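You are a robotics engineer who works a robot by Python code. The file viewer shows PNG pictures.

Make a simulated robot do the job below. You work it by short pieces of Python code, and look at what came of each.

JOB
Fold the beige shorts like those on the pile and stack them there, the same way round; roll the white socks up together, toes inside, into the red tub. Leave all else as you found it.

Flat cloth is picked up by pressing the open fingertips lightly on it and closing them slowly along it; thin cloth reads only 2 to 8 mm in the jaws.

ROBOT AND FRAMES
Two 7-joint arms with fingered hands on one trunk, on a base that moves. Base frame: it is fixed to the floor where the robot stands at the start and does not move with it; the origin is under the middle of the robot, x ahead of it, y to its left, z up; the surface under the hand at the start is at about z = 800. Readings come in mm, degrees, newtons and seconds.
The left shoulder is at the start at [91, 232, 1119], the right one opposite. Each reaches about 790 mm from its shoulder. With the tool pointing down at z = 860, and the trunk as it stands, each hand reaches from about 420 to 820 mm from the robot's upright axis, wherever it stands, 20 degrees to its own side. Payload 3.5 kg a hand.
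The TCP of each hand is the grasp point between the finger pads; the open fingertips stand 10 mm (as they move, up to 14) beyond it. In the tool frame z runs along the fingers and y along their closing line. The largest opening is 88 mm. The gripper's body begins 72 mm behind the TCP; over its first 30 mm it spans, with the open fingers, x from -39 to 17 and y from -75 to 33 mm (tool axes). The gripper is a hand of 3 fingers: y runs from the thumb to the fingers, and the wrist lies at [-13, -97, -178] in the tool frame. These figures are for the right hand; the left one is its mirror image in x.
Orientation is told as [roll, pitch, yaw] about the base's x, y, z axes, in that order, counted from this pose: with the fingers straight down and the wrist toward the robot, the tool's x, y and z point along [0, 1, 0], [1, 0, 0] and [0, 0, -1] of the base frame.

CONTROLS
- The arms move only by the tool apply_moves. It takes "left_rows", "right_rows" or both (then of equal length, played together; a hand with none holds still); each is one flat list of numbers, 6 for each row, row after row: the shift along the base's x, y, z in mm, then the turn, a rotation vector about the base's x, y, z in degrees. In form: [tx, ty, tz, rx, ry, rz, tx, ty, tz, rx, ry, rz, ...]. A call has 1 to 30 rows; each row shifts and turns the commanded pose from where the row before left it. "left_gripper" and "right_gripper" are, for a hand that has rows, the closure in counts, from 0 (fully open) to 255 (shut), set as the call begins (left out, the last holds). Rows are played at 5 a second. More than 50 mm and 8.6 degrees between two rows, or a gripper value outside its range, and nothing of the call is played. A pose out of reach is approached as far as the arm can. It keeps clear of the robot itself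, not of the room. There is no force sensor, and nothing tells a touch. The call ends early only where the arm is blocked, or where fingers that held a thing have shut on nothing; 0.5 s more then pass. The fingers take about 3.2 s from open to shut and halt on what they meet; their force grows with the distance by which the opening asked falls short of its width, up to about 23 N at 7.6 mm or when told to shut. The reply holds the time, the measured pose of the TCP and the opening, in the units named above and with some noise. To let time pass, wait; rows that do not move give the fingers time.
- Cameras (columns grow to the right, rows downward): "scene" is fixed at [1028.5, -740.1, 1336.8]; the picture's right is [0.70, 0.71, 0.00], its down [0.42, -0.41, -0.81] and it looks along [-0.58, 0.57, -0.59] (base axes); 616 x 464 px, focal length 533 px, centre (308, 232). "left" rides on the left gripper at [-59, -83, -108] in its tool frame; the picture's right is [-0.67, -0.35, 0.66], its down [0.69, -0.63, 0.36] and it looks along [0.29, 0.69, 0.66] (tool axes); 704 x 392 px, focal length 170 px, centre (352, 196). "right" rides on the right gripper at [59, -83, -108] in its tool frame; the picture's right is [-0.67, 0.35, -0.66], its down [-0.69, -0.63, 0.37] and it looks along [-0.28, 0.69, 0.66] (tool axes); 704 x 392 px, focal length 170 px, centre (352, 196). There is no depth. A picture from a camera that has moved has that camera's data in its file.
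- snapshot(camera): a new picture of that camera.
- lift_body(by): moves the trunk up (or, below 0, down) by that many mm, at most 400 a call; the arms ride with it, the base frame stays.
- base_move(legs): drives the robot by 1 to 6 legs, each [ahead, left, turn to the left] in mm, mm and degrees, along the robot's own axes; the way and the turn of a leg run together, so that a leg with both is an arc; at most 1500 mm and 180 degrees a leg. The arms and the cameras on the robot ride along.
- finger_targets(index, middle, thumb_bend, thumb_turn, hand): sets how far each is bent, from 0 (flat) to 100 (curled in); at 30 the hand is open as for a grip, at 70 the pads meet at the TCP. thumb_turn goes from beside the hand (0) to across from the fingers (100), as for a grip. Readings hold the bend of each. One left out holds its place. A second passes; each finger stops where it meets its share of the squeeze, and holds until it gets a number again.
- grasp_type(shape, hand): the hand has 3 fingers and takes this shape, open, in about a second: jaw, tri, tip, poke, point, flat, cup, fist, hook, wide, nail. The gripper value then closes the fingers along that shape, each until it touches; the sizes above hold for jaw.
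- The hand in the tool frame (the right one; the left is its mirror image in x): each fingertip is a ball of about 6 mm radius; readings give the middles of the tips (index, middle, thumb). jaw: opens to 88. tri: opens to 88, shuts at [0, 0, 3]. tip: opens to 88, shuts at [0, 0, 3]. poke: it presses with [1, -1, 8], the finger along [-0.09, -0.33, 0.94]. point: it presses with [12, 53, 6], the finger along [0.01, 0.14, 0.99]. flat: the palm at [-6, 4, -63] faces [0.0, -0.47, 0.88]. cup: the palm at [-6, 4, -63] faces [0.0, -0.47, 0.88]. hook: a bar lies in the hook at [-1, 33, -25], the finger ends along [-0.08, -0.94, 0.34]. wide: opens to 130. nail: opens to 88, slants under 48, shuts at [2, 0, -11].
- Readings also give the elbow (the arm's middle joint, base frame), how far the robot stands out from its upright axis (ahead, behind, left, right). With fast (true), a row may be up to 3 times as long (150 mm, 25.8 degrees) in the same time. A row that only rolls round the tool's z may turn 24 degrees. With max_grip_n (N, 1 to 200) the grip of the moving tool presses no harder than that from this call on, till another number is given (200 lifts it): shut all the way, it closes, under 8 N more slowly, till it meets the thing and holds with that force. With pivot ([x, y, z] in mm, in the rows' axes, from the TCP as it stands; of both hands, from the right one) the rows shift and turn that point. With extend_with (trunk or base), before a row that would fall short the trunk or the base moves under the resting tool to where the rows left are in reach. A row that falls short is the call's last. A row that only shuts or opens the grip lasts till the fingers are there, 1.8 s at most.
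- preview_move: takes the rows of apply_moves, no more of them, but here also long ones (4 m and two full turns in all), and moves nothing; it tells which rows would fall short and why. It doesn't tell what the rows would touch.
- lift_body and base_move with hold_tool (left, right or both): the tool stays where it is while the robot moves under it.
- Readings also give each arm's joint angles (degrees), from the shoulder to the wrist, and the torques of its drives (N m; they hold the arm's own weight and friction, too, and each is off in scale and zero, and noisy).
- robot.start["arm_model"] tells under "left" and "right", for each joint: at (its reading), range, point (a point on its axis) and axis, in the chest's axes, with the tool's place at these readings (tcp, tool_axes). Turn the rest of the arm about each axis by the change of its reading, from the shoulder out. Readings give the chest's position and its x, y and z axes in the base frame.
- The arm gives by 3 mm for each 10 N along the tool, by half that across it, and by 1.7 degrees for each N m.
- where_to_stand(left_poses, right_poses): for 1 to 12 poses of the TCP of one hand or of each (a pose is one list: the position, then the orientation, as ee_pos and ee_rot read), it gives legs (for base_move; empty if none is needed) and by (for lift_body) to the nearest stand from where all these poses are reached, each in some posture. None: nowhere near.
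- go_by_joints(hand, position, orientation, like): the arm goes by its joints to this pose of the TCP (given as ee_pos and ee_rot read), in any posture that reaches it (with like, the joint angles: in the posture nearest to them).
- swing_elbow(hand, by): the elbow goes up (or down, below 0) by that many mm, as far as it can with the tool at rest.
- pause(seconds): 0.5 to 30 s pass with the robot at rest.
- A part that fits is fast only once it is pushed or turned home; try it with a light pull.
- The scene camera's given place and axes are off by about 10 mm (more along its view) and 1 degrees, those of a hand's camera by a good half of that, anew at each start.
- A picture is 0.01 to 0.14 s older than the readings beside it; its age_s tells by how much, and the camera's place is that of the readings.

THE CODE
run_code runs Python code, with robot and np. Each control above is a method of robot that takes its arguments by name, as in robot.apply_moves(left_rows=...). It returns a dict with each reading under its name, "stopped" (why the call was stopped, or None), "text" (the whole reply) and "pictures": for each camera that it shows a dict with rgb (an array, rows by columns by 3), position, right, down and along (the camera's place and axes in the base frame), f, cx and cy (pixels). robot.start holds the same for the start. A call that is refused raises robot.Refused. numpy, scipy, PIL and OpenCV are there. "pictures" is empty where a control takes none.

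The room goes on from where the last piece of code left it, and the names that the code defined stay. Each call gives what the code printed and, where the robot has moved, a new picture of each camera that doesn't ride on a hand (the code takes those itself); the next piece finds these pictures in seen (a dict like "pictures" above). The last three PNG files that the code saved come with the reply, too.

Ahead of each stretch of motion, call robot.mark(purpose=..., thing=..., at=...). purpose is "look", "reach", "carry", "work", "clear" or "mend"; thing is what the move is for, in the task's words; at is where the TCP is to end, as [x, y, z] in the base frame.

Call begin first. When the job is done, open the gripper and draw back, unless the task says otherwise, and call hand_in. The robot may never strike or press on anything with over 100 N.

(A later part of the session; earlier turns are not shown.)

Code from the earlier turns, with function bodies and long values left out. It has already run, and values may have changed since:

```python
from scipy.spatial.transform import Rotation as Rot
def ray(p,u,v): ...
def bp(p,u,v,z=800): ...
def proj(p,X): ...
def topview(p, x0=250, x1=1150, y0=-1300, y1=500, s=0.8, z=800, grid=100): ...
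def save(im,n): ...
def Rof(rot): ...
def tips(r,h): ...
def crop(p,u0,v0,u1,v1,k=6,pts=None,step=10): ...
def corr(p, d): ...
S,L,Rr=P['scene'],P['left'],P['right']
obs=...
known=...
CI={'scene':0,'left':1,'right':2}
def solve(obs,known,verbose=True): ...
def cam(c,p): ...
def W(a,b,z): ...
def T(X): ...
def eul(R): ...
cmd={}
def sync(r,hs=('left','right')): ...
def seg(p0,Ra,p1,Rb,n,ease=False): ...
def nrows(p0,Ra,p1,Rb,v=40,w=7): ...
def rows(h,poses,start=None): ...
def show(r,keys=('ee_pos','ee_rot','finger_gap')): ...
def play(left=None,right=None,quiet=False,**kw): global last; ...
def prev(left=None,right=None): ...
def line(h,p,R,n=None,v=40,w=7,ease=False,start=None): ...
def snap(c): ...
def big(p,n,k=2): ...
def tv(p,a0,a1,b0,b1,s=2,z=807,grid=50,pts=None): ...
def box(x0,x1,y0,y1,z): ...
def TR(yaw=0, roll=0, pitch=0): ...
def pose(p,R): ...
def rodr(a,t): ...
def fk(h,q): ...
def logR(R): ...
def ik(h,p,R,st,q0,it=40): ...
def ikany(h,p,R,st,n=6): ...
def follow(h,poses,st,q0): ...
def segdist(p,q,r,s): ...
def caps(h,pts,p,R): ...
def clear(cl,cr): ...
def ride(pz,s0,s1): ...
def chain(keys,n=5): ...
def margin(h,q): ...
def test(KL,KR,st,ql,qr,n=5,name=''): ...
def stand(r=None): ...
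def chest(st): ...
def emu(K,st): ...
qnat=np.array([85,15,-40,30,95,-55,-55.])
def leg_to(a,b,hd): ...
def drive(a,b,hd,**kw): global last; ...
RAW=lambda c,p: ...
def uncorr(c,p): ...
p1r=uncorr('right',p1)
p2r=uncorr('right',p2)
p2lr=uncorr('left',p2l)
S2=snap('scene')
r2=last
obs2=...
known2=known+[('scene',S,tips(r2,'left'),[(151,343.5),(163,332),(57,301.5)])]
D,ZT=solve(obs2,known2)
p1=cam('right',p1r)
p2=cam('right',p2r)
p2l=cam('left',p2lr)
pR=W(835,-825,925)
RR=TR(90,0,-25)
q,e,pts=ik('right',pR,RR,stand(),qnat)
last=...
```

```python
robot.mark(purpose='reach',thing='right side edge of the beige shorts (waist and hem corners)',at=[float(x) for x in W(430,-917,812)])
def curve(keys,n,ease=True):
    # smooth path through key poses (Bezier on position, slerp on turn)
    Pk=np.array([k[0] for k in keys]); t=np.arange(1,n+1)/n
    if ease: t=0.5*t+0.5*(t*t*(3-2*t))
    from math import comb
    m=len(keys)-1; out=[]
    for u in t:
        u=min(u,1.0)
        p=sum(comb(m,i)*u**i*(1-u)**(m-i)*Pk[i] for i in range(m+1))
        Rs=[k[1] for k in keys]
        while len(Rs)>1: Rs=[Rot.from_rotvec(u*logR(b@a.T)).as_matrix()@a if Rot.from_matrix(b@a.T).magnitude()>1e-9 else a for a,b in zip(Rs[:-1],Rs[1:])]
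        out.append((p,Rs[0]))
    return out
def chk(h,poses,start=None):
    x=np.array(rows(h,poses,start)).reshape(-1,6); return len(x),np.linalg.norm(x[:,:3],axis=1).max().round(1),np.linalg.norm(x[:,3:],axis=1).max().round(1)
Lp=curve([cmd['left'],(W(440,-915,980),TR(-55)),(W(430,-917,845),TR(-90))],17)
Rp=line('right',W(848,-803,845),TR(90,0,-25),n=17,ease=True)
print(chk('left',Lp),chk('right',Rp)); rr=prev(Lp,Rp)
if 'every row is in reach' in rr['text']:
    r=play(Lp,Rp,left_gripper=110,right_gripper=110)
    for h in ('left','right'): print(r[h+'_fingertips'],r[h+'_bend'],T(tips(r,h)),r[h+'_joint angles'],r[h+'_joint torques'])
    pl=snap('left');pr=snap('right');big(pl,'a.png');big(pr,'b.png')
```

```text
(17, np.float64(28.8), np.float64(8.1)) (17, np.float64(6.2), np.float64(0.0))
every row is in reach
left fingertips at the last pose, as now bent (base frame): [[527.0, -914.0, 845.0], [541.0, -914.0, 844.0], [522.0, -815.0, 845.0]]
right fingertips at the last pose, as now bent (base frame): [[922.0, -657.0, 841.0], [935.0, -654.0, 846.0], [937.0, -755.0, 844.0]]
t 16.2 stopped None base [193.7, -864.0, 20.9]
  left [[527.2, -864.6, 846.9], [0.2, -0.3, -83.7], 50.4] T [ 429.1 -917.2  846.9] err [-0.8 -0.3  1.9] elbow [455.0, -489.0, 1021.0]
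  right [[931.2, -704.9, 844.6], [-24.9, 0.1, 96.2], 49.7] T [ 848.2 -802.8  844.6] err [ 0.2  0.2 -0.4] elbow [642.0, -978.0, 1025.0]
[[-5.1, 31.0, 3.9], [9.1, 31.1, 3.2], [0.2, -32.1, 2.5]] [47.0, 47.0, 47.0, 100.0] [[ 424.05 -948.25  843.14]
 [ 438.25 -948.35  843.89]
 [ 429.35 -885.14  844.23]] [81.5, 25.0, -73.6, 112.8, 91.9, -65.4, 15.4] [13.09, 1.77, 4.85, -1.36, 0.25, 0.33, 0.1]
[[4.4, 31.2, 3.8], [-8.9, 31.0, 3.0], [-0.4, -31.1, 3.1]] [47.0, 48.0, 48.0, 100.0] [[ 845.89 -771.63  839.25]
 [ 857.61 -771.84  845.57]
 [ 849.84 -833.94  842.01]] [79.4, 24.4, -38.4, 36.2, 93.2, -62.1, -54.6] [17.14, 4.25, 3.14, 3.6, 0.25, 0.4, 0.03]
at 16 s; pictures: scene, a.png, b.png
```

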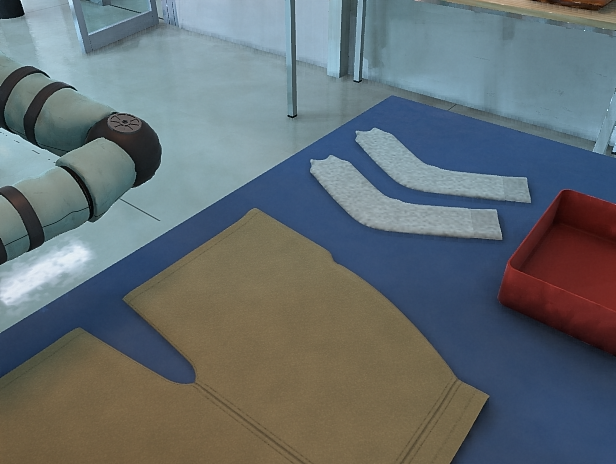

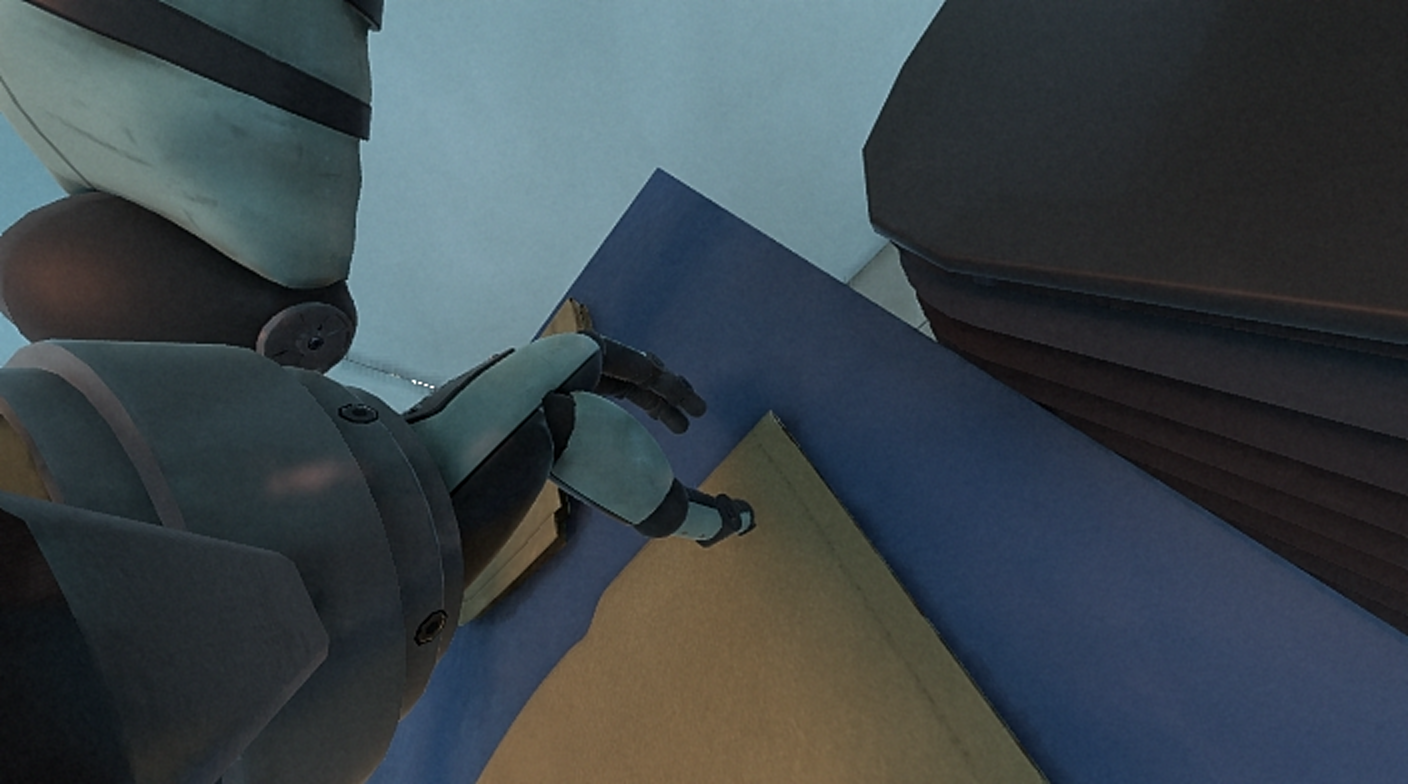

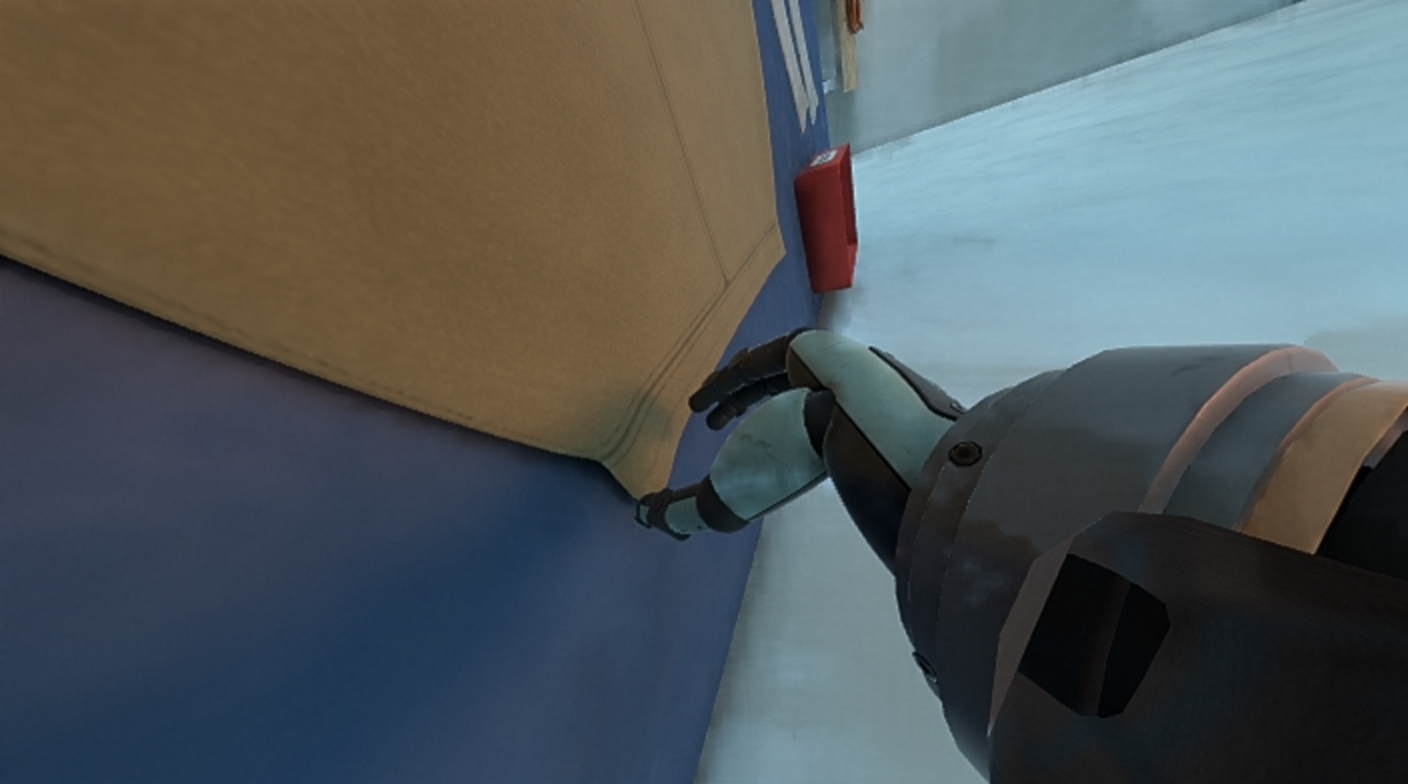

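```python
a=tv(pl,350,550,-1020,-820,3.5,z=806,grid=20,pts=T(tips(last,'left'))[:,:2])
b=tv(pr,740,940,-900,-700,3.5,z=806,grid=20,pts=T(tips(last,'right'))[:,:2])
save(np.hstack([a,b]),'a.png')
```

```text
at 16 s; pictures: a.png
```

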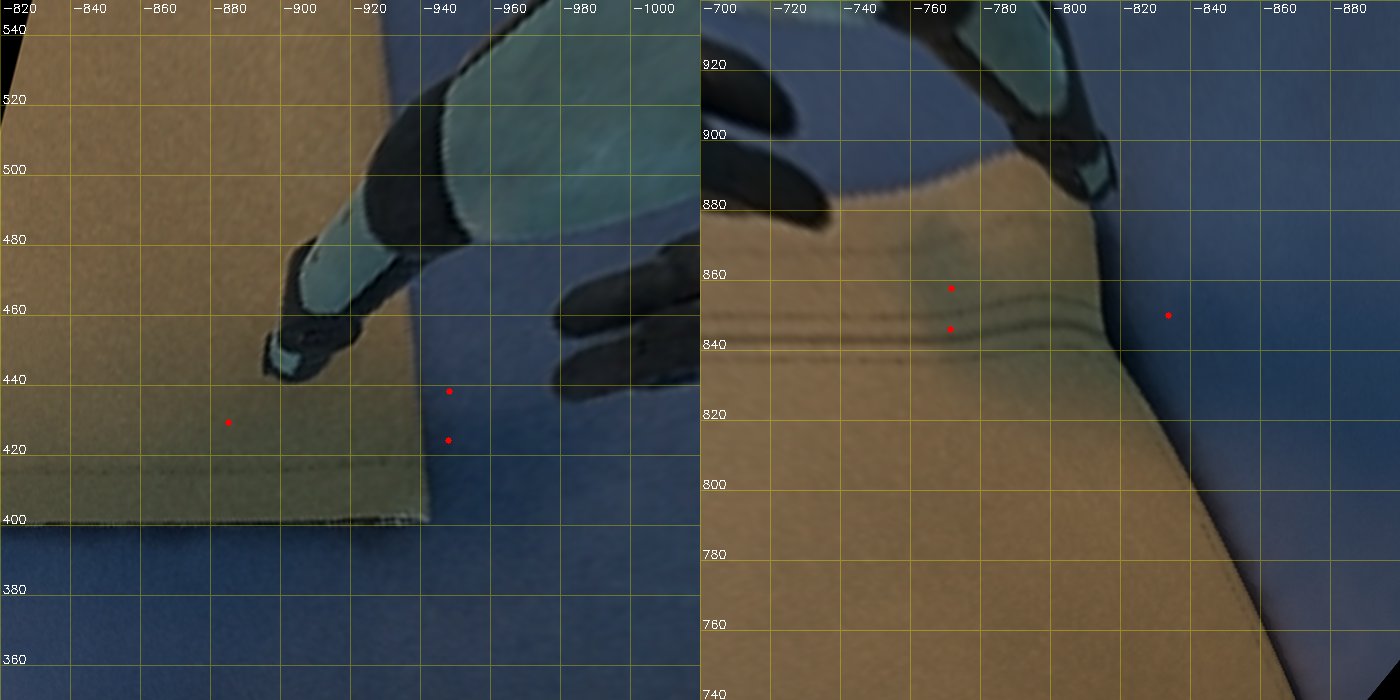

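```python
def st(hs=('left','right'),r=None):
    r=r or last
    for h in hs: print(h,'tips',T(tips(r,h)).round(1).tolist(),'bend',r[h+'_bend'],'gap',r[h+'_finger_gap'],'tq',r[h+'_joint torques'])
r=play(line('left',W(430,-921,813),TR(-90,2),n=4,ease=True),line('right',W(850,-801,814),TR(90,4,-25),n=4,ease=True)); st()
r=play(line('left',W(430,-921,809),TR(-90,2),n=2),line('right',W(850,-801,810),TR(90,4,-25),n=2)); st()
pl=snap('left');pr=snap('right'); save(np.hstack([crop(pl,280,150,450,320,4),crop(pr,260,150,430,320,4)]),'a.png')
```

```text
t 17.4 stopped None base [193.7, -864.0, 20.9]
  left [[527.6, -868.8, 814.3], [0.2, 1.8, -83.7], 50.4] T [ 429.1 -921.4  814.3] err [-0.9 -0.5  1.3] elbow [454.0, -500.0, 1005.0]
  right [[933.4, -702.6, 813.8], [-24.9, -3.8, 96.2], 49.7] T [ 850.7 -800.8  813.8] err [ 0.6  0.3 -0.2] elbow [635.0, -967.0, 1014.0]
left tips [[424.0, -952.3, 809.4], [438.2, -952.4, 810.2], [429.3, -889.3, 812.8]] bend [47.0, 47.0, 47.0, 100.0] gap 50.4 tq [12.47, 1.53, 4.7, -0.43, 0.23, 0.47, 0.11]
right tips [[848.3, -769.3, 810.6], [860.1, -769.9, 816.9], [852.3, -831.6, 809.1]] bend [47.0, 48.0, 48.0, 100.0] gap 49.7 tq [17.74, 3.4, 2.34, 3.82, 0.25, 0.34, 0.03]
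t 18.3 stopped None base [193.7, -864.0, 20.9]
  left [[526.9, -868.6, 811.2], [0.2, 1.7, -83.7], 50.4] T [ 428.4 -921.2  811.2] err [-1.6 -0.3  2.2] elbow [453.0, -499.0, 1002.0]
  right [[932.4, -702.5, 812.2], [-25.0, -3.7, 96.2], 49.9] T [ 849.7 -800.6  812.2] err [-0.4  0.4  2.2] elbow [634.0, -965.0, 1013.0]
left tips [[423.3, -952.0, 806.4], [437.5, -952.2, 807.1], [428.6, -889.0, 809.7]] bend [47.0, 47.0, 47.0, 100.0] gap 50.4 tq [12.45, 1.97, 3.63, -1.32, 0.25, 0.18, 0.02]
right tips [[847.4, -769.1, 808.9], [859.1, -769.7, 815.2], [852.0, -832.8, 807.1]] bend [47.0, 48.0, 47.0, 100.0] gap 49.9 tq [14.09, 2.19, 1.36, 2.15, 0.01, -0.13, 0.06]
at 18 s; pictures: scene, a.png
```

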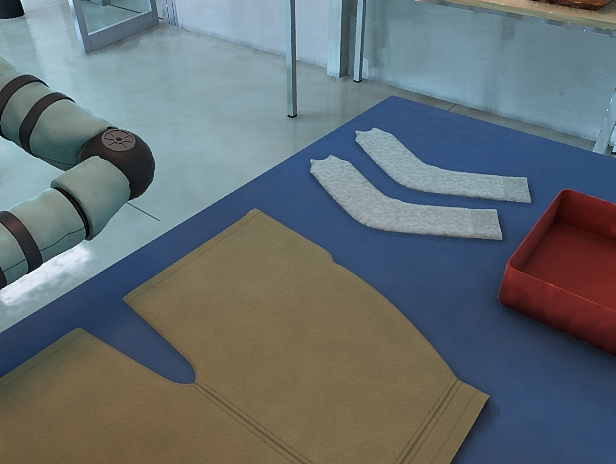

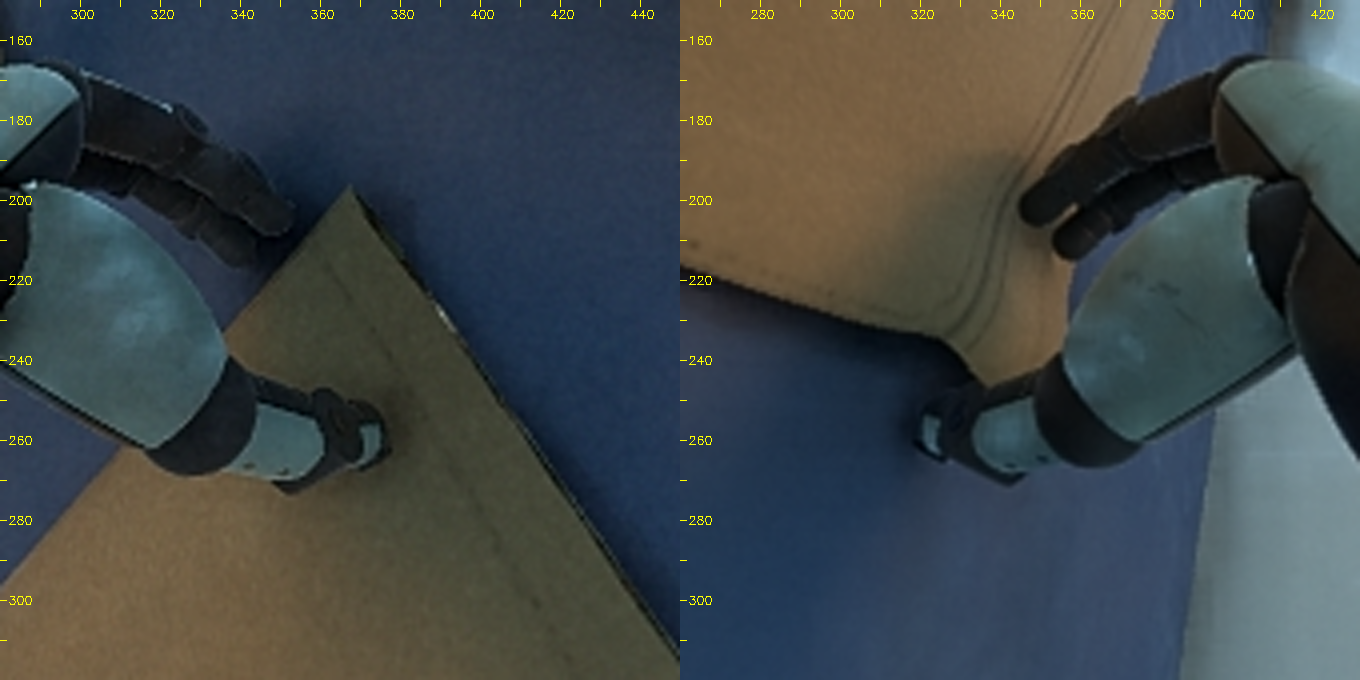

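```python
robot.mark(purpose='work',thing='pinch the right side edge of the beige shorts',at=[float(x) for x in W(430,-921,809)])
r=play(line('left',W(430,-921,807.5),TR(-90,2),n=11),line('right',W(850,-801,809.5),TR(90,4,-25),n=11),left_gripper=255,right_gripper=255); st()
def handpics(name='a.png',k=3):
    global pl,pr
    pl=snap('left');pr=snap('right'); save(np.hstack([crop(pl,260,110,490,340,k),crop(pr,215,110,445,340,k)]),name)
handpics()
```

```text
t 22.8 stopped None base [193.7, -864.0, 20.9]
  left [[527.4, -868.6, 813.4], [0.3, 1.8, -83.7], 0.0] T [ 428.9 -921.2  813.4] err [-1.1 -0.3  5.9] elbow [454.0, -500.0, 1004.0]
  right [[932.1, -701.8, 811.9], [-25.0, -4.0, 96.3], 1.7] T [ 849.5 -799.8  811.9] err [-0.7  1.1  2.4] elbow [634.0, -965.0, 1013.0]
left tips [[424.0, -920.3, 811.3], [438.0, -920.2, 811.7], [429.9, -908.7, 810.7]] bend [71.0, 72.0, 67.0, 100.0] gap 0.0 tq [10.13, 0.68, 0.85, -0.88, 0.57, 0.0, 0.1]
right tips [[849.1, -789.1, 810.4], [858.6, -803.1, 812.5], [846.6, -804.4, 809.6]] bend [68.0, 72.0, 68.0, 100.0] gap 1.7 tq [14.94, 4.09, 1.78, 2.41, -0.13, 0.19, -0.01]
at 23 s; pictures: scene, a.png
```

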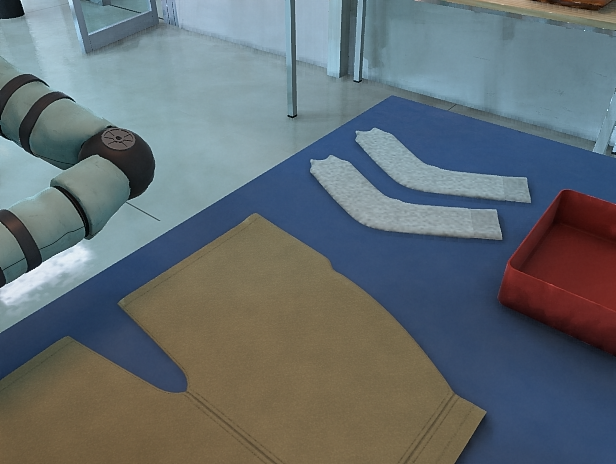

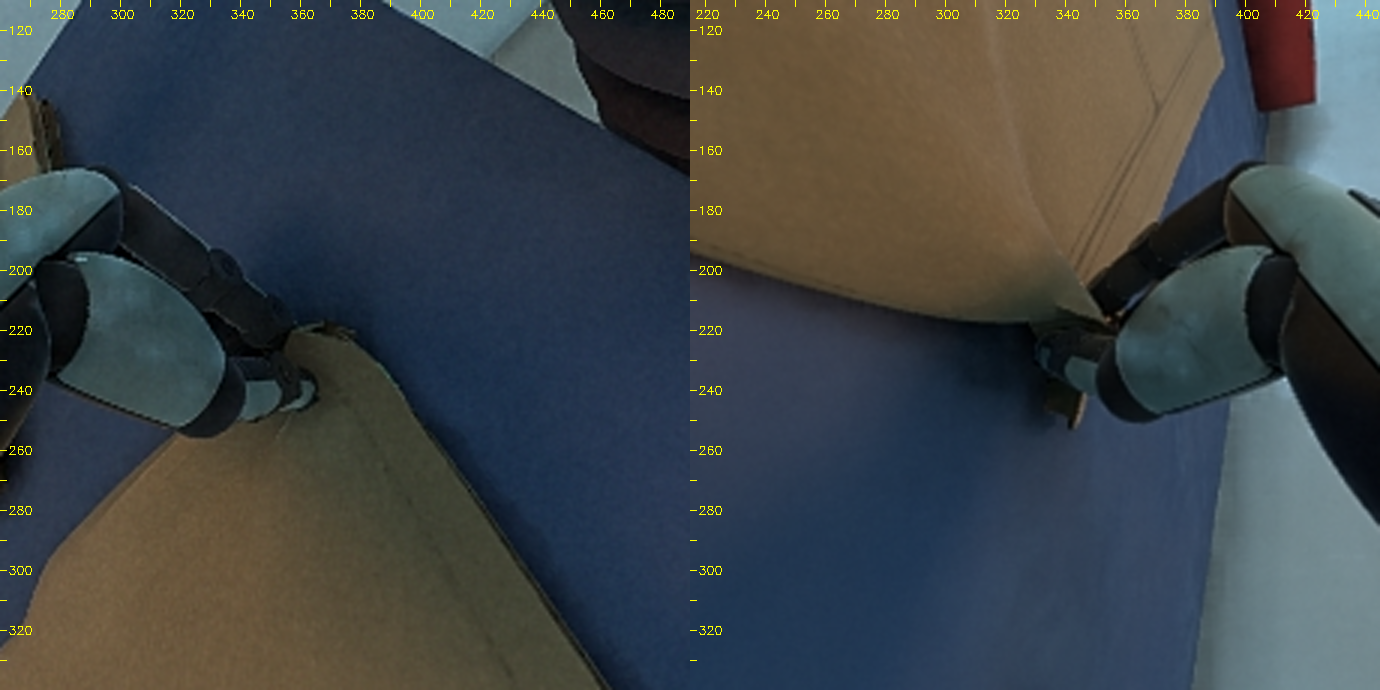

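```python
robot.mark(purpose='work',thing='fold the right half of the beige shorts over the left',at=[float(x) for x in W(428,-345,830)])
r=play(line('left',W(430,-905,860),TR(-90,0),n=4),line('right',W(846,-795,845),TR(90,0,-26),n=4)); st()
handpics()
save(tv(snap('scene'),330,950,-1000,-270,1.6,z=805),'c.png')
```

```text
t 24.1 stopped None base [193.7, -864.0, 20.9]
  left [[525.6, -852.7, 861.9], [0.1, 0.0, -83.7], 0.0] T [ 428.9 -905.2  861.9] err [-1.1 -0.4  1.9] elbow [454.0, -478.0, 1035.0]
  right [[927.4, -697.2, 845.5], [-25.7, 0.0, 96.1], 1.7] T [ 845.3 -794.8  845.5] err [-0.7  0.2  0.5] elbow [641.0, -978.0, 1021.0]
left tips [[424.0, -904.3, 859.8], [438.9, -904.7, 858.6], [430.0, -894.6, 858.4]] bend [71.0, 72.0, 67.0, 100.0] gap 0.0 tq [12.82, 1.17, 4.06, -1.19, 0.46, 0.43, 0.1]
right tips [[845.0, -784.2, 843.2], [855.0, -798.5, 846.6], [842.5, -799.4, 843.5]] bend [68.0, 73.0, 69.0, 100.0] gap 1.7 tq [18.17, 4.26, 3.64, 3.12, 0.22, 0.53, -0.05]
at 25 s; pictures: scene, a.png, c.png
```

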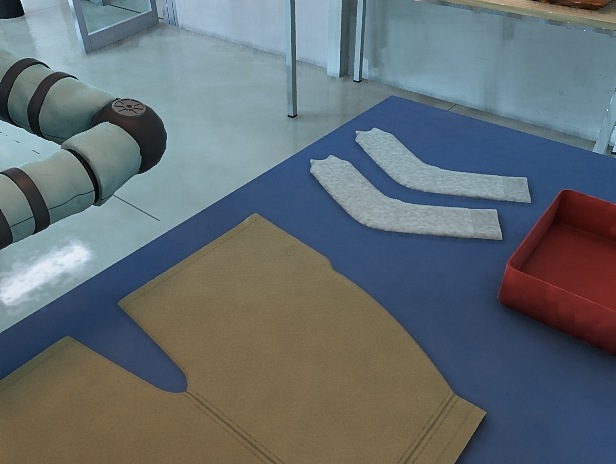

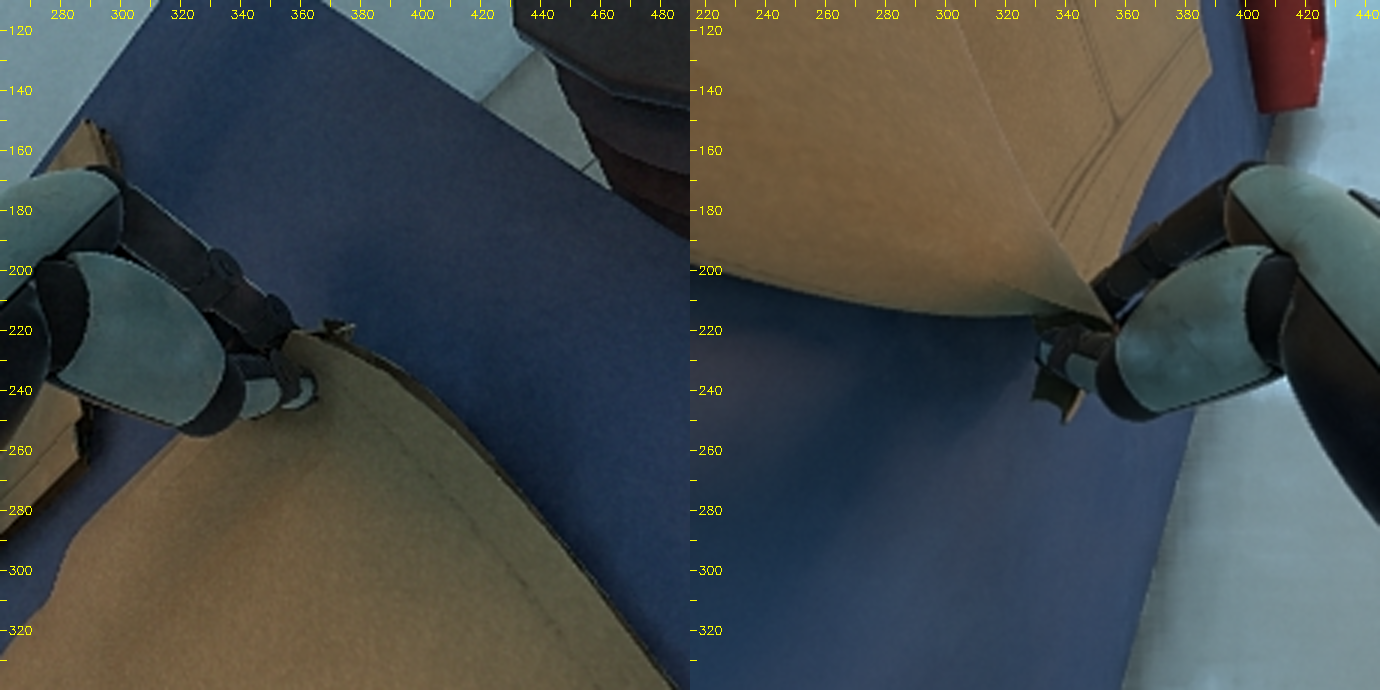

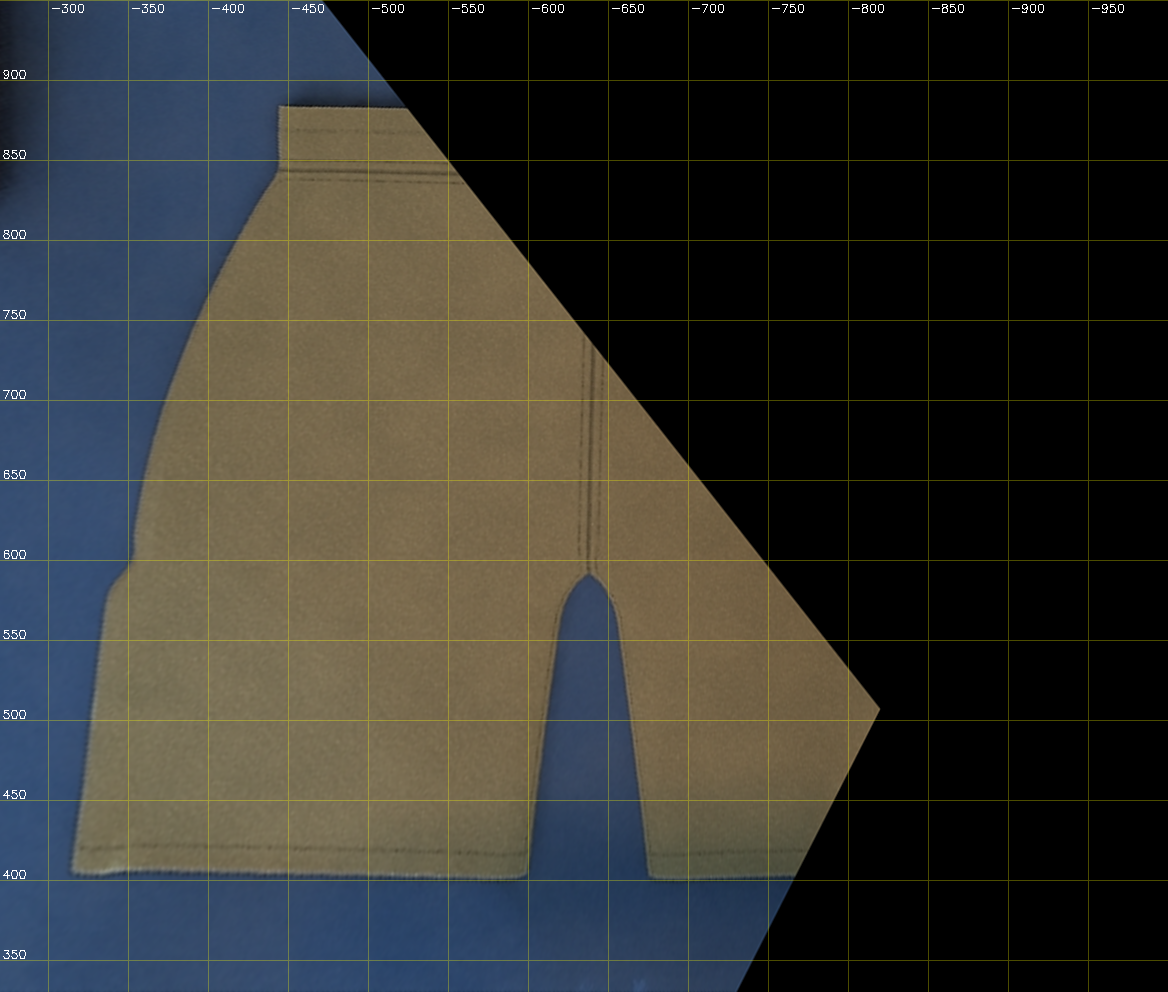

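```python
s0=stand(); s1=(108,-592,12,s0[3])
KL=[cmd['left'],(W(430,-790,990),TR(-88,-8))]; KR=[cmd['right'],(W(836,-768,878),TR(92,-10,-30))]
ql,qr=test(KL,KR,s0,last['left_joint angles'],last['right_joint angles'],n=6)
KL2=[ride(KL[-1],s0,s1),(W(434,-378,830),TR(-90,-25))]; KR2=[ride(KR[-1],s0,s1),(W(850,-505,828),TR(90,-25,-35))]
print('after ride',T(KL2[0][0]),T(KR2[0][0]),np.linalg.norm(KL[1][0]-KR[1][0]),np.linalg.norm(KL[0][0]-KR[0][0]),np.linalg.norm(KL2[1][0]-KR2[1][0]))
test(KL2,KR2,s1,ql,qr,n=6)
r=prev([KL[1]]+emu(KL2[1:],s1),[KR[1]]+emu(KR2[1:],s1))
```

```text
0 errL 0 errR 0 clear 94 qL [ 84.  55. -55. 126. 125. -67.   1.] qR [ 86.  20. -45.  36.  85. -67. -46.] elb [ 331. -408. 1099.] [  531. -1007.  1051.]
after ride [ 444.01 -517.14  990.01] [ 850.58 -513.6   878.01] 421.73925593902203 430.5589390548058 434.95861872136754
    0 errL 0 errR 1 clear 178 qL [ 36.  67. -41. 114. 142. -65. -58.] qR [ 92.   6. -51.  11.  78. -58. -59.] elb [203. -68. 987.] [ 508. -662. 1059.]
every row is in reach
left fingertips at the last pose, as now bent (base frame): [[477.0, -603.0, 830.0], [492.0, -602.0, 829.0], [481.0, -594.0, 824.0]]
right fingertips at the last pose, as now bent (base frame): [[912.0, -655.0, 822.0], [923.0, -664.0, 833.0], [912.0, -669.0, 828.0]]
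at 25 s; pictures: scene
```

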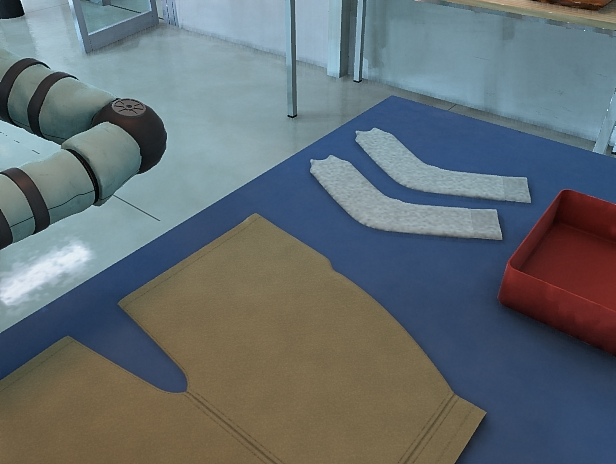

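```python
Lp=curve([cmd['left'],(W(430,-865,950),TR(-89,-4)),KL[1]],8); Rp=curve([cmd['right'],(W(842,-785,868),TR(91,-5,-28)),KR[1]],8)
r=play(Lp,Rp)
r=drive(110,-594,12); st()
handpics(); big(pl,'b.png');big(pr,'c.png')
```

```text
t 27.2 stopped None base [193.7, -864.0, 20.9]
  left [[513.3, -738.9, 991.3], [-0.3, -7.9, -81.6], 0.0] T [ 429.1 -790.8  991.3] err [-0.8 -0.9  1.3] elbow [374.0, -370.0, 1102.0]
  right [[914.9, -671.1, 878.4], [-29.5, 11.2, 97.8], 1.4] T [ 835.7 -767.4  878.4] err [-0.3  0.5  0.4] elbow [639.0, -948.0, 1049.0]
leg [ 77.8 275.6  -2.6]
t 29.8 stopped None base [180.2, -584.4, 18.0]
  left [[500.5, -470.0, 992.0], [-0.3, -8.0, -84.0], 0.0] T [ 445.9 -522.1  992. ] err [0. 0. 0.] elbow [377.0, -97.0, 1102.0]
  right [[904.5, -419.8, 878.7], [-29.5, 11.3, 95.4], 1.4] T [ 853.  -516.5  878.7] err [0. 0. 0.] elbow [617.0, -686.0, 1050.0]
stand [ 115.  -600.6   11.7   -0.8]
left tips [[441.0, -521.5, 989.8], [455.9, -522.1, 988.6], [447.0, -512.1, 987.1]] bend [71.0, 72.0, 67.0, 100.0] gap 0.0 tq [12.95, 2.73, 4.4, -2.58, 0.35, 0.56, 0.23]
right tips [[852.9, -506.6, 874.4], [862.2, -520.5, 881.5], [849.8, -519.5, 876.8]] bend [68.0, 73.0, 69.0, 100.0] gap 1.4 tq [17.95, 4.48, 3.51, 3.11, 0.04, 0.35, 0.02]
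at 30 s; pictures: scene, a.png, b.png, c.png
```

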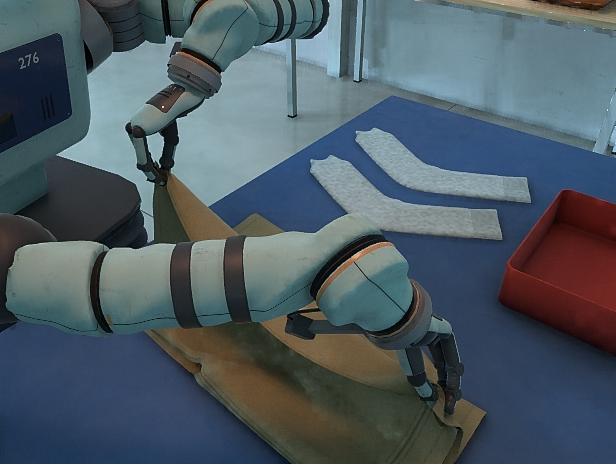

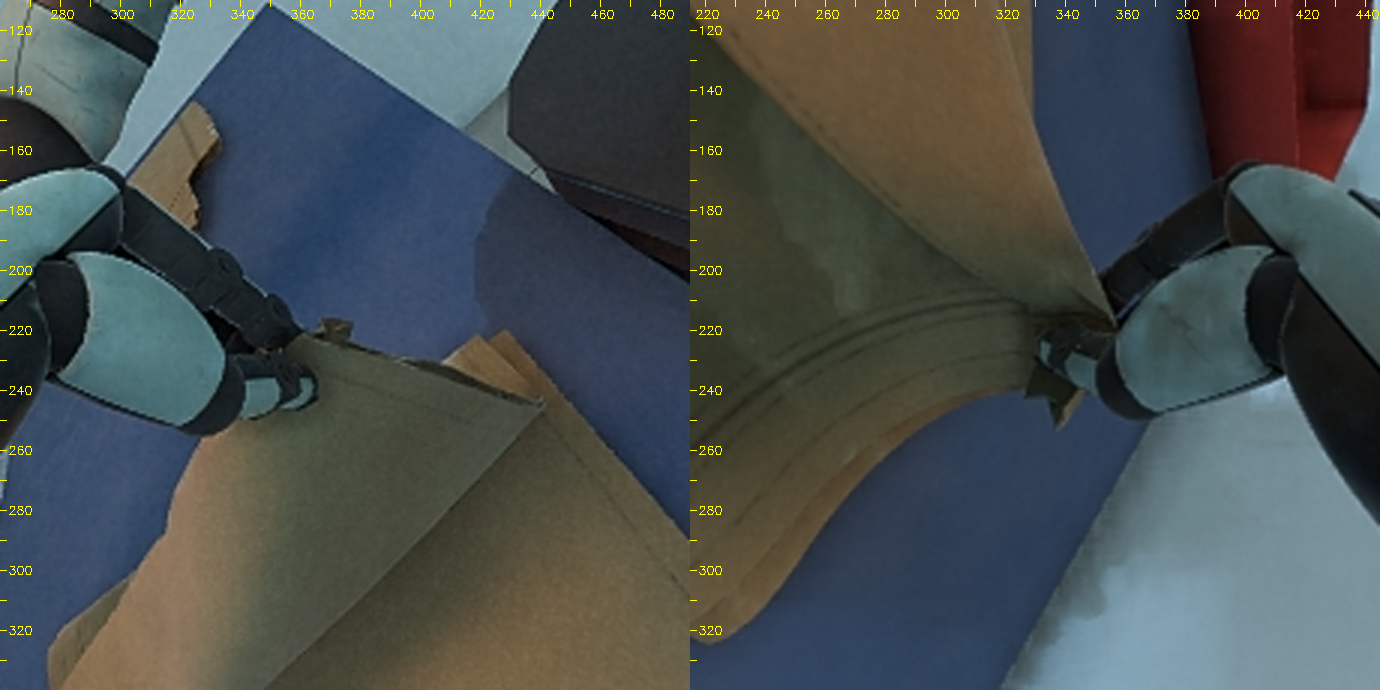

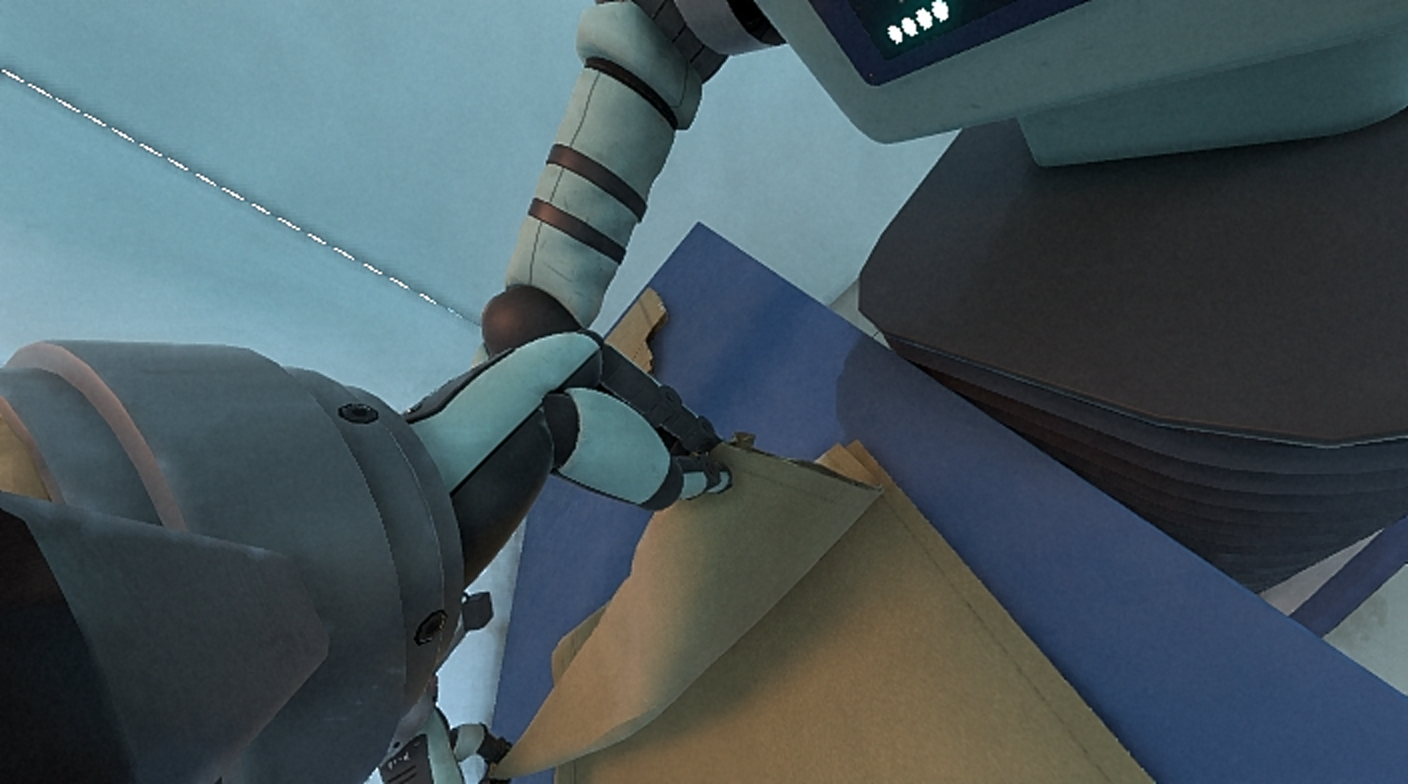

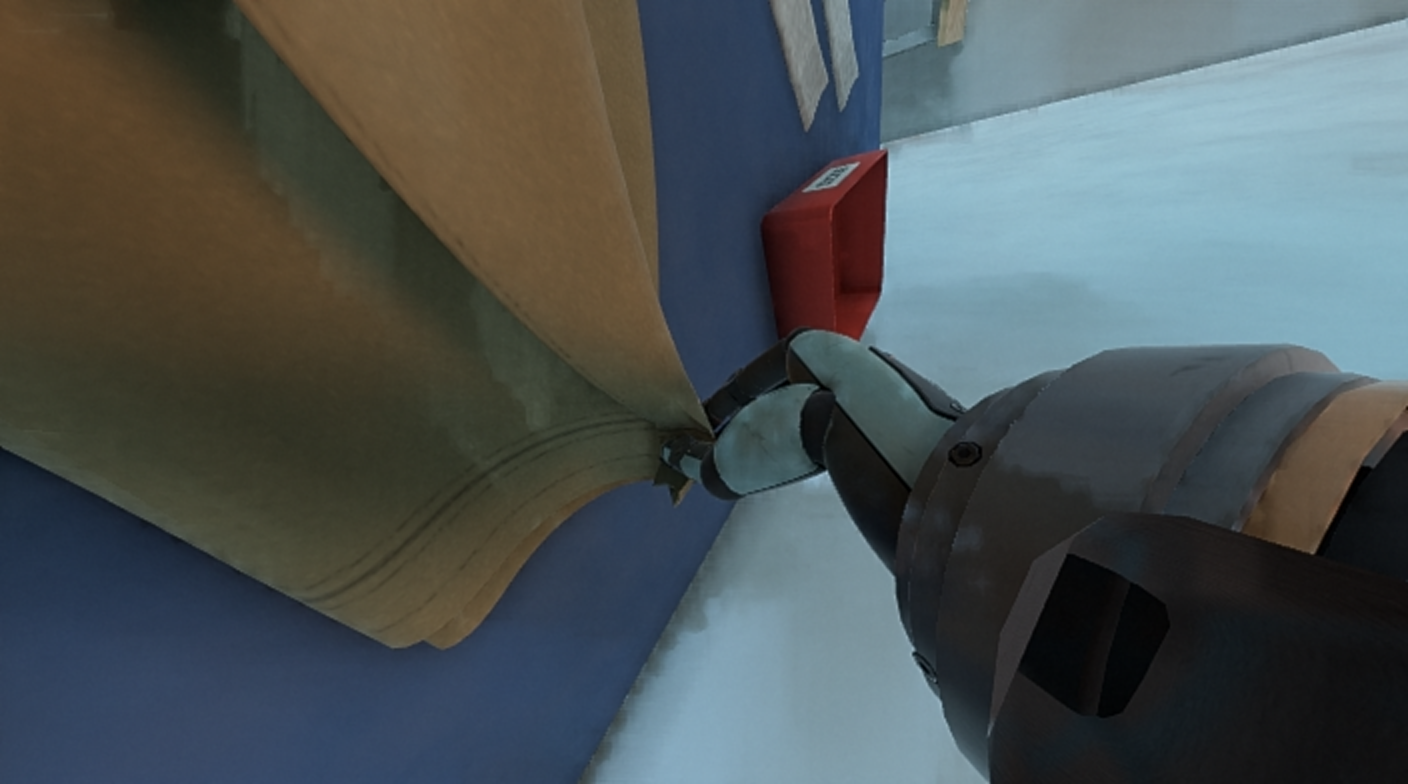

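```python
Sx=snap('scene')
for u,v in [(400,462),(197,380),(190,372),(148,335)]: print(T(bp(Sx,u,v,808)))
for u,v in [(197,323),(222,324),(0,222)]: print('r',T(bp(pr,u,v,806)))
for u,v in [(440,245),(428,221),(420,222)]: print('l',T(bp(pl,u,v,806)))
save(crop(Sx,100,150,520,464,3),'a.png')
```

```text
[ 837.02 -559.64  808.  ]
[ 591.48 -620.17  808.  ]
[ 575.84 -617.38  808.  ]
[ 487.08 -611.1   808.  ]
r [ 870.76 -635.27  806.  ]
r [ 891.55 -629.75  806.  ]
r [ 756.27 -629.08  806.  ]
l [ 415.87 -549.36  806.  ]
l [ 404.6  -595.81  806.  ]
l [ 416.77 -604.53  806.  ]
at 30 s; pictures: a.png
```

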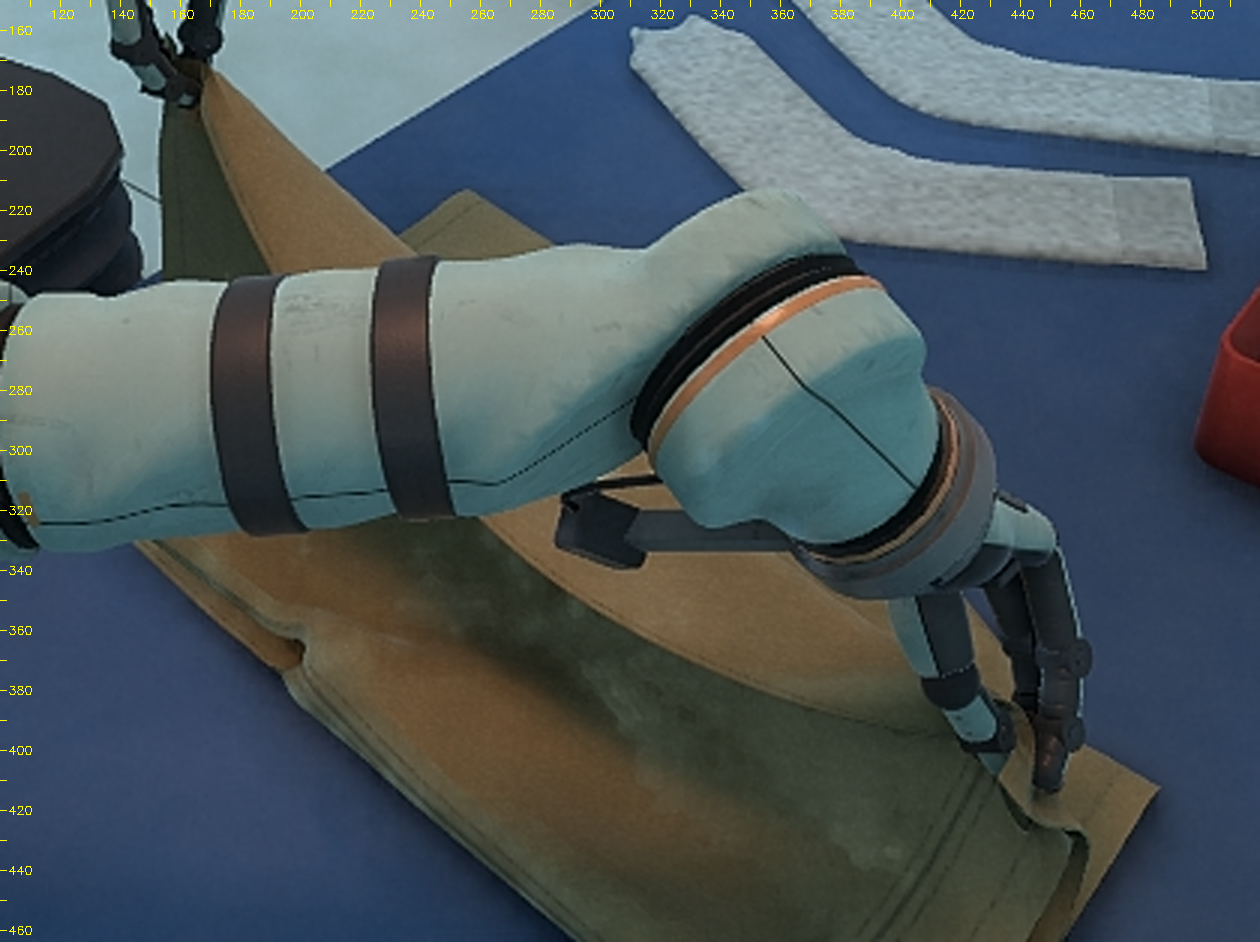

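```python
Lp=curve([cmd['left'],(W(440,-410,950),TR(-90,-16)),(W(436,-376,832),TR(-90,-22))],9)
Rp=curve([cmd['right'],(W(852,-506,862),TR(90,-14,-33)),(W(850,-499,827),TR(90,-17,-36))],9)
rr=prev(Lp,Rp)
if 'every row is in reach' in rr['text']:
    r=play(Lp,Rp); st(); handpics(); Sx=snap('scene'); save(crop(Sx,100,150,520,464,3),'b.png'); big(pl,'c.png')
```

```text
every row is in reach
left fingertips at the last pose, as now bent (base frame): [[470.0, -327.0, 830.0], [485.0, -326.0, 829.0], [475.0, -318.0, 825.0]]
right fingertips at the last pose, as now bent (base frame): [[899.0, -395.0, 821.0], [909.0, -406.0, 832.0], [898.0, -409.0, 825.0]]
t 32.9 stopped None base [180.2, -584.5, 18.0]
  left [[474.4, -326.9, 832.0], [0.2, -21.9, -83.7], 0.0] T [ 435.7 -377.   832. ] err [-0.2 -1.   0. ] elbow [209.0, -49.0, 996.0]
  right [[899.7, -404.0, 826.8], [-36.1, 17.0, 96.2], 1.7] T [ 849.9 -500.3  826.8] err [ 0.1 -1.3 -0.2] elbow [604.0, -665.0, 1028.0]
left tips [[430.8, -376.9, 829.7], [445.7, -377.7, 828.8], [436.8, -368.5, 824.8]] bend [71.0, 72.0, 67.0, 100.0] gap 0.0 tq [8.9, 7.08, 3.65, -0.87, 0.62, 0.18, 0.19]
right tips [[850.0, -490.8, 821.5], [858.9, -503.5, 831.0], [846.6, -505.7, 823.8]] bend [68.0, 73.0, 69.0, 99.0] gap 1.7 tq [16.7, 4.12, 3.08, 2.65, -0.11, 0.27, -0.04]
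at 33 s; pictures: scene, a.png, b.png, c.png
```

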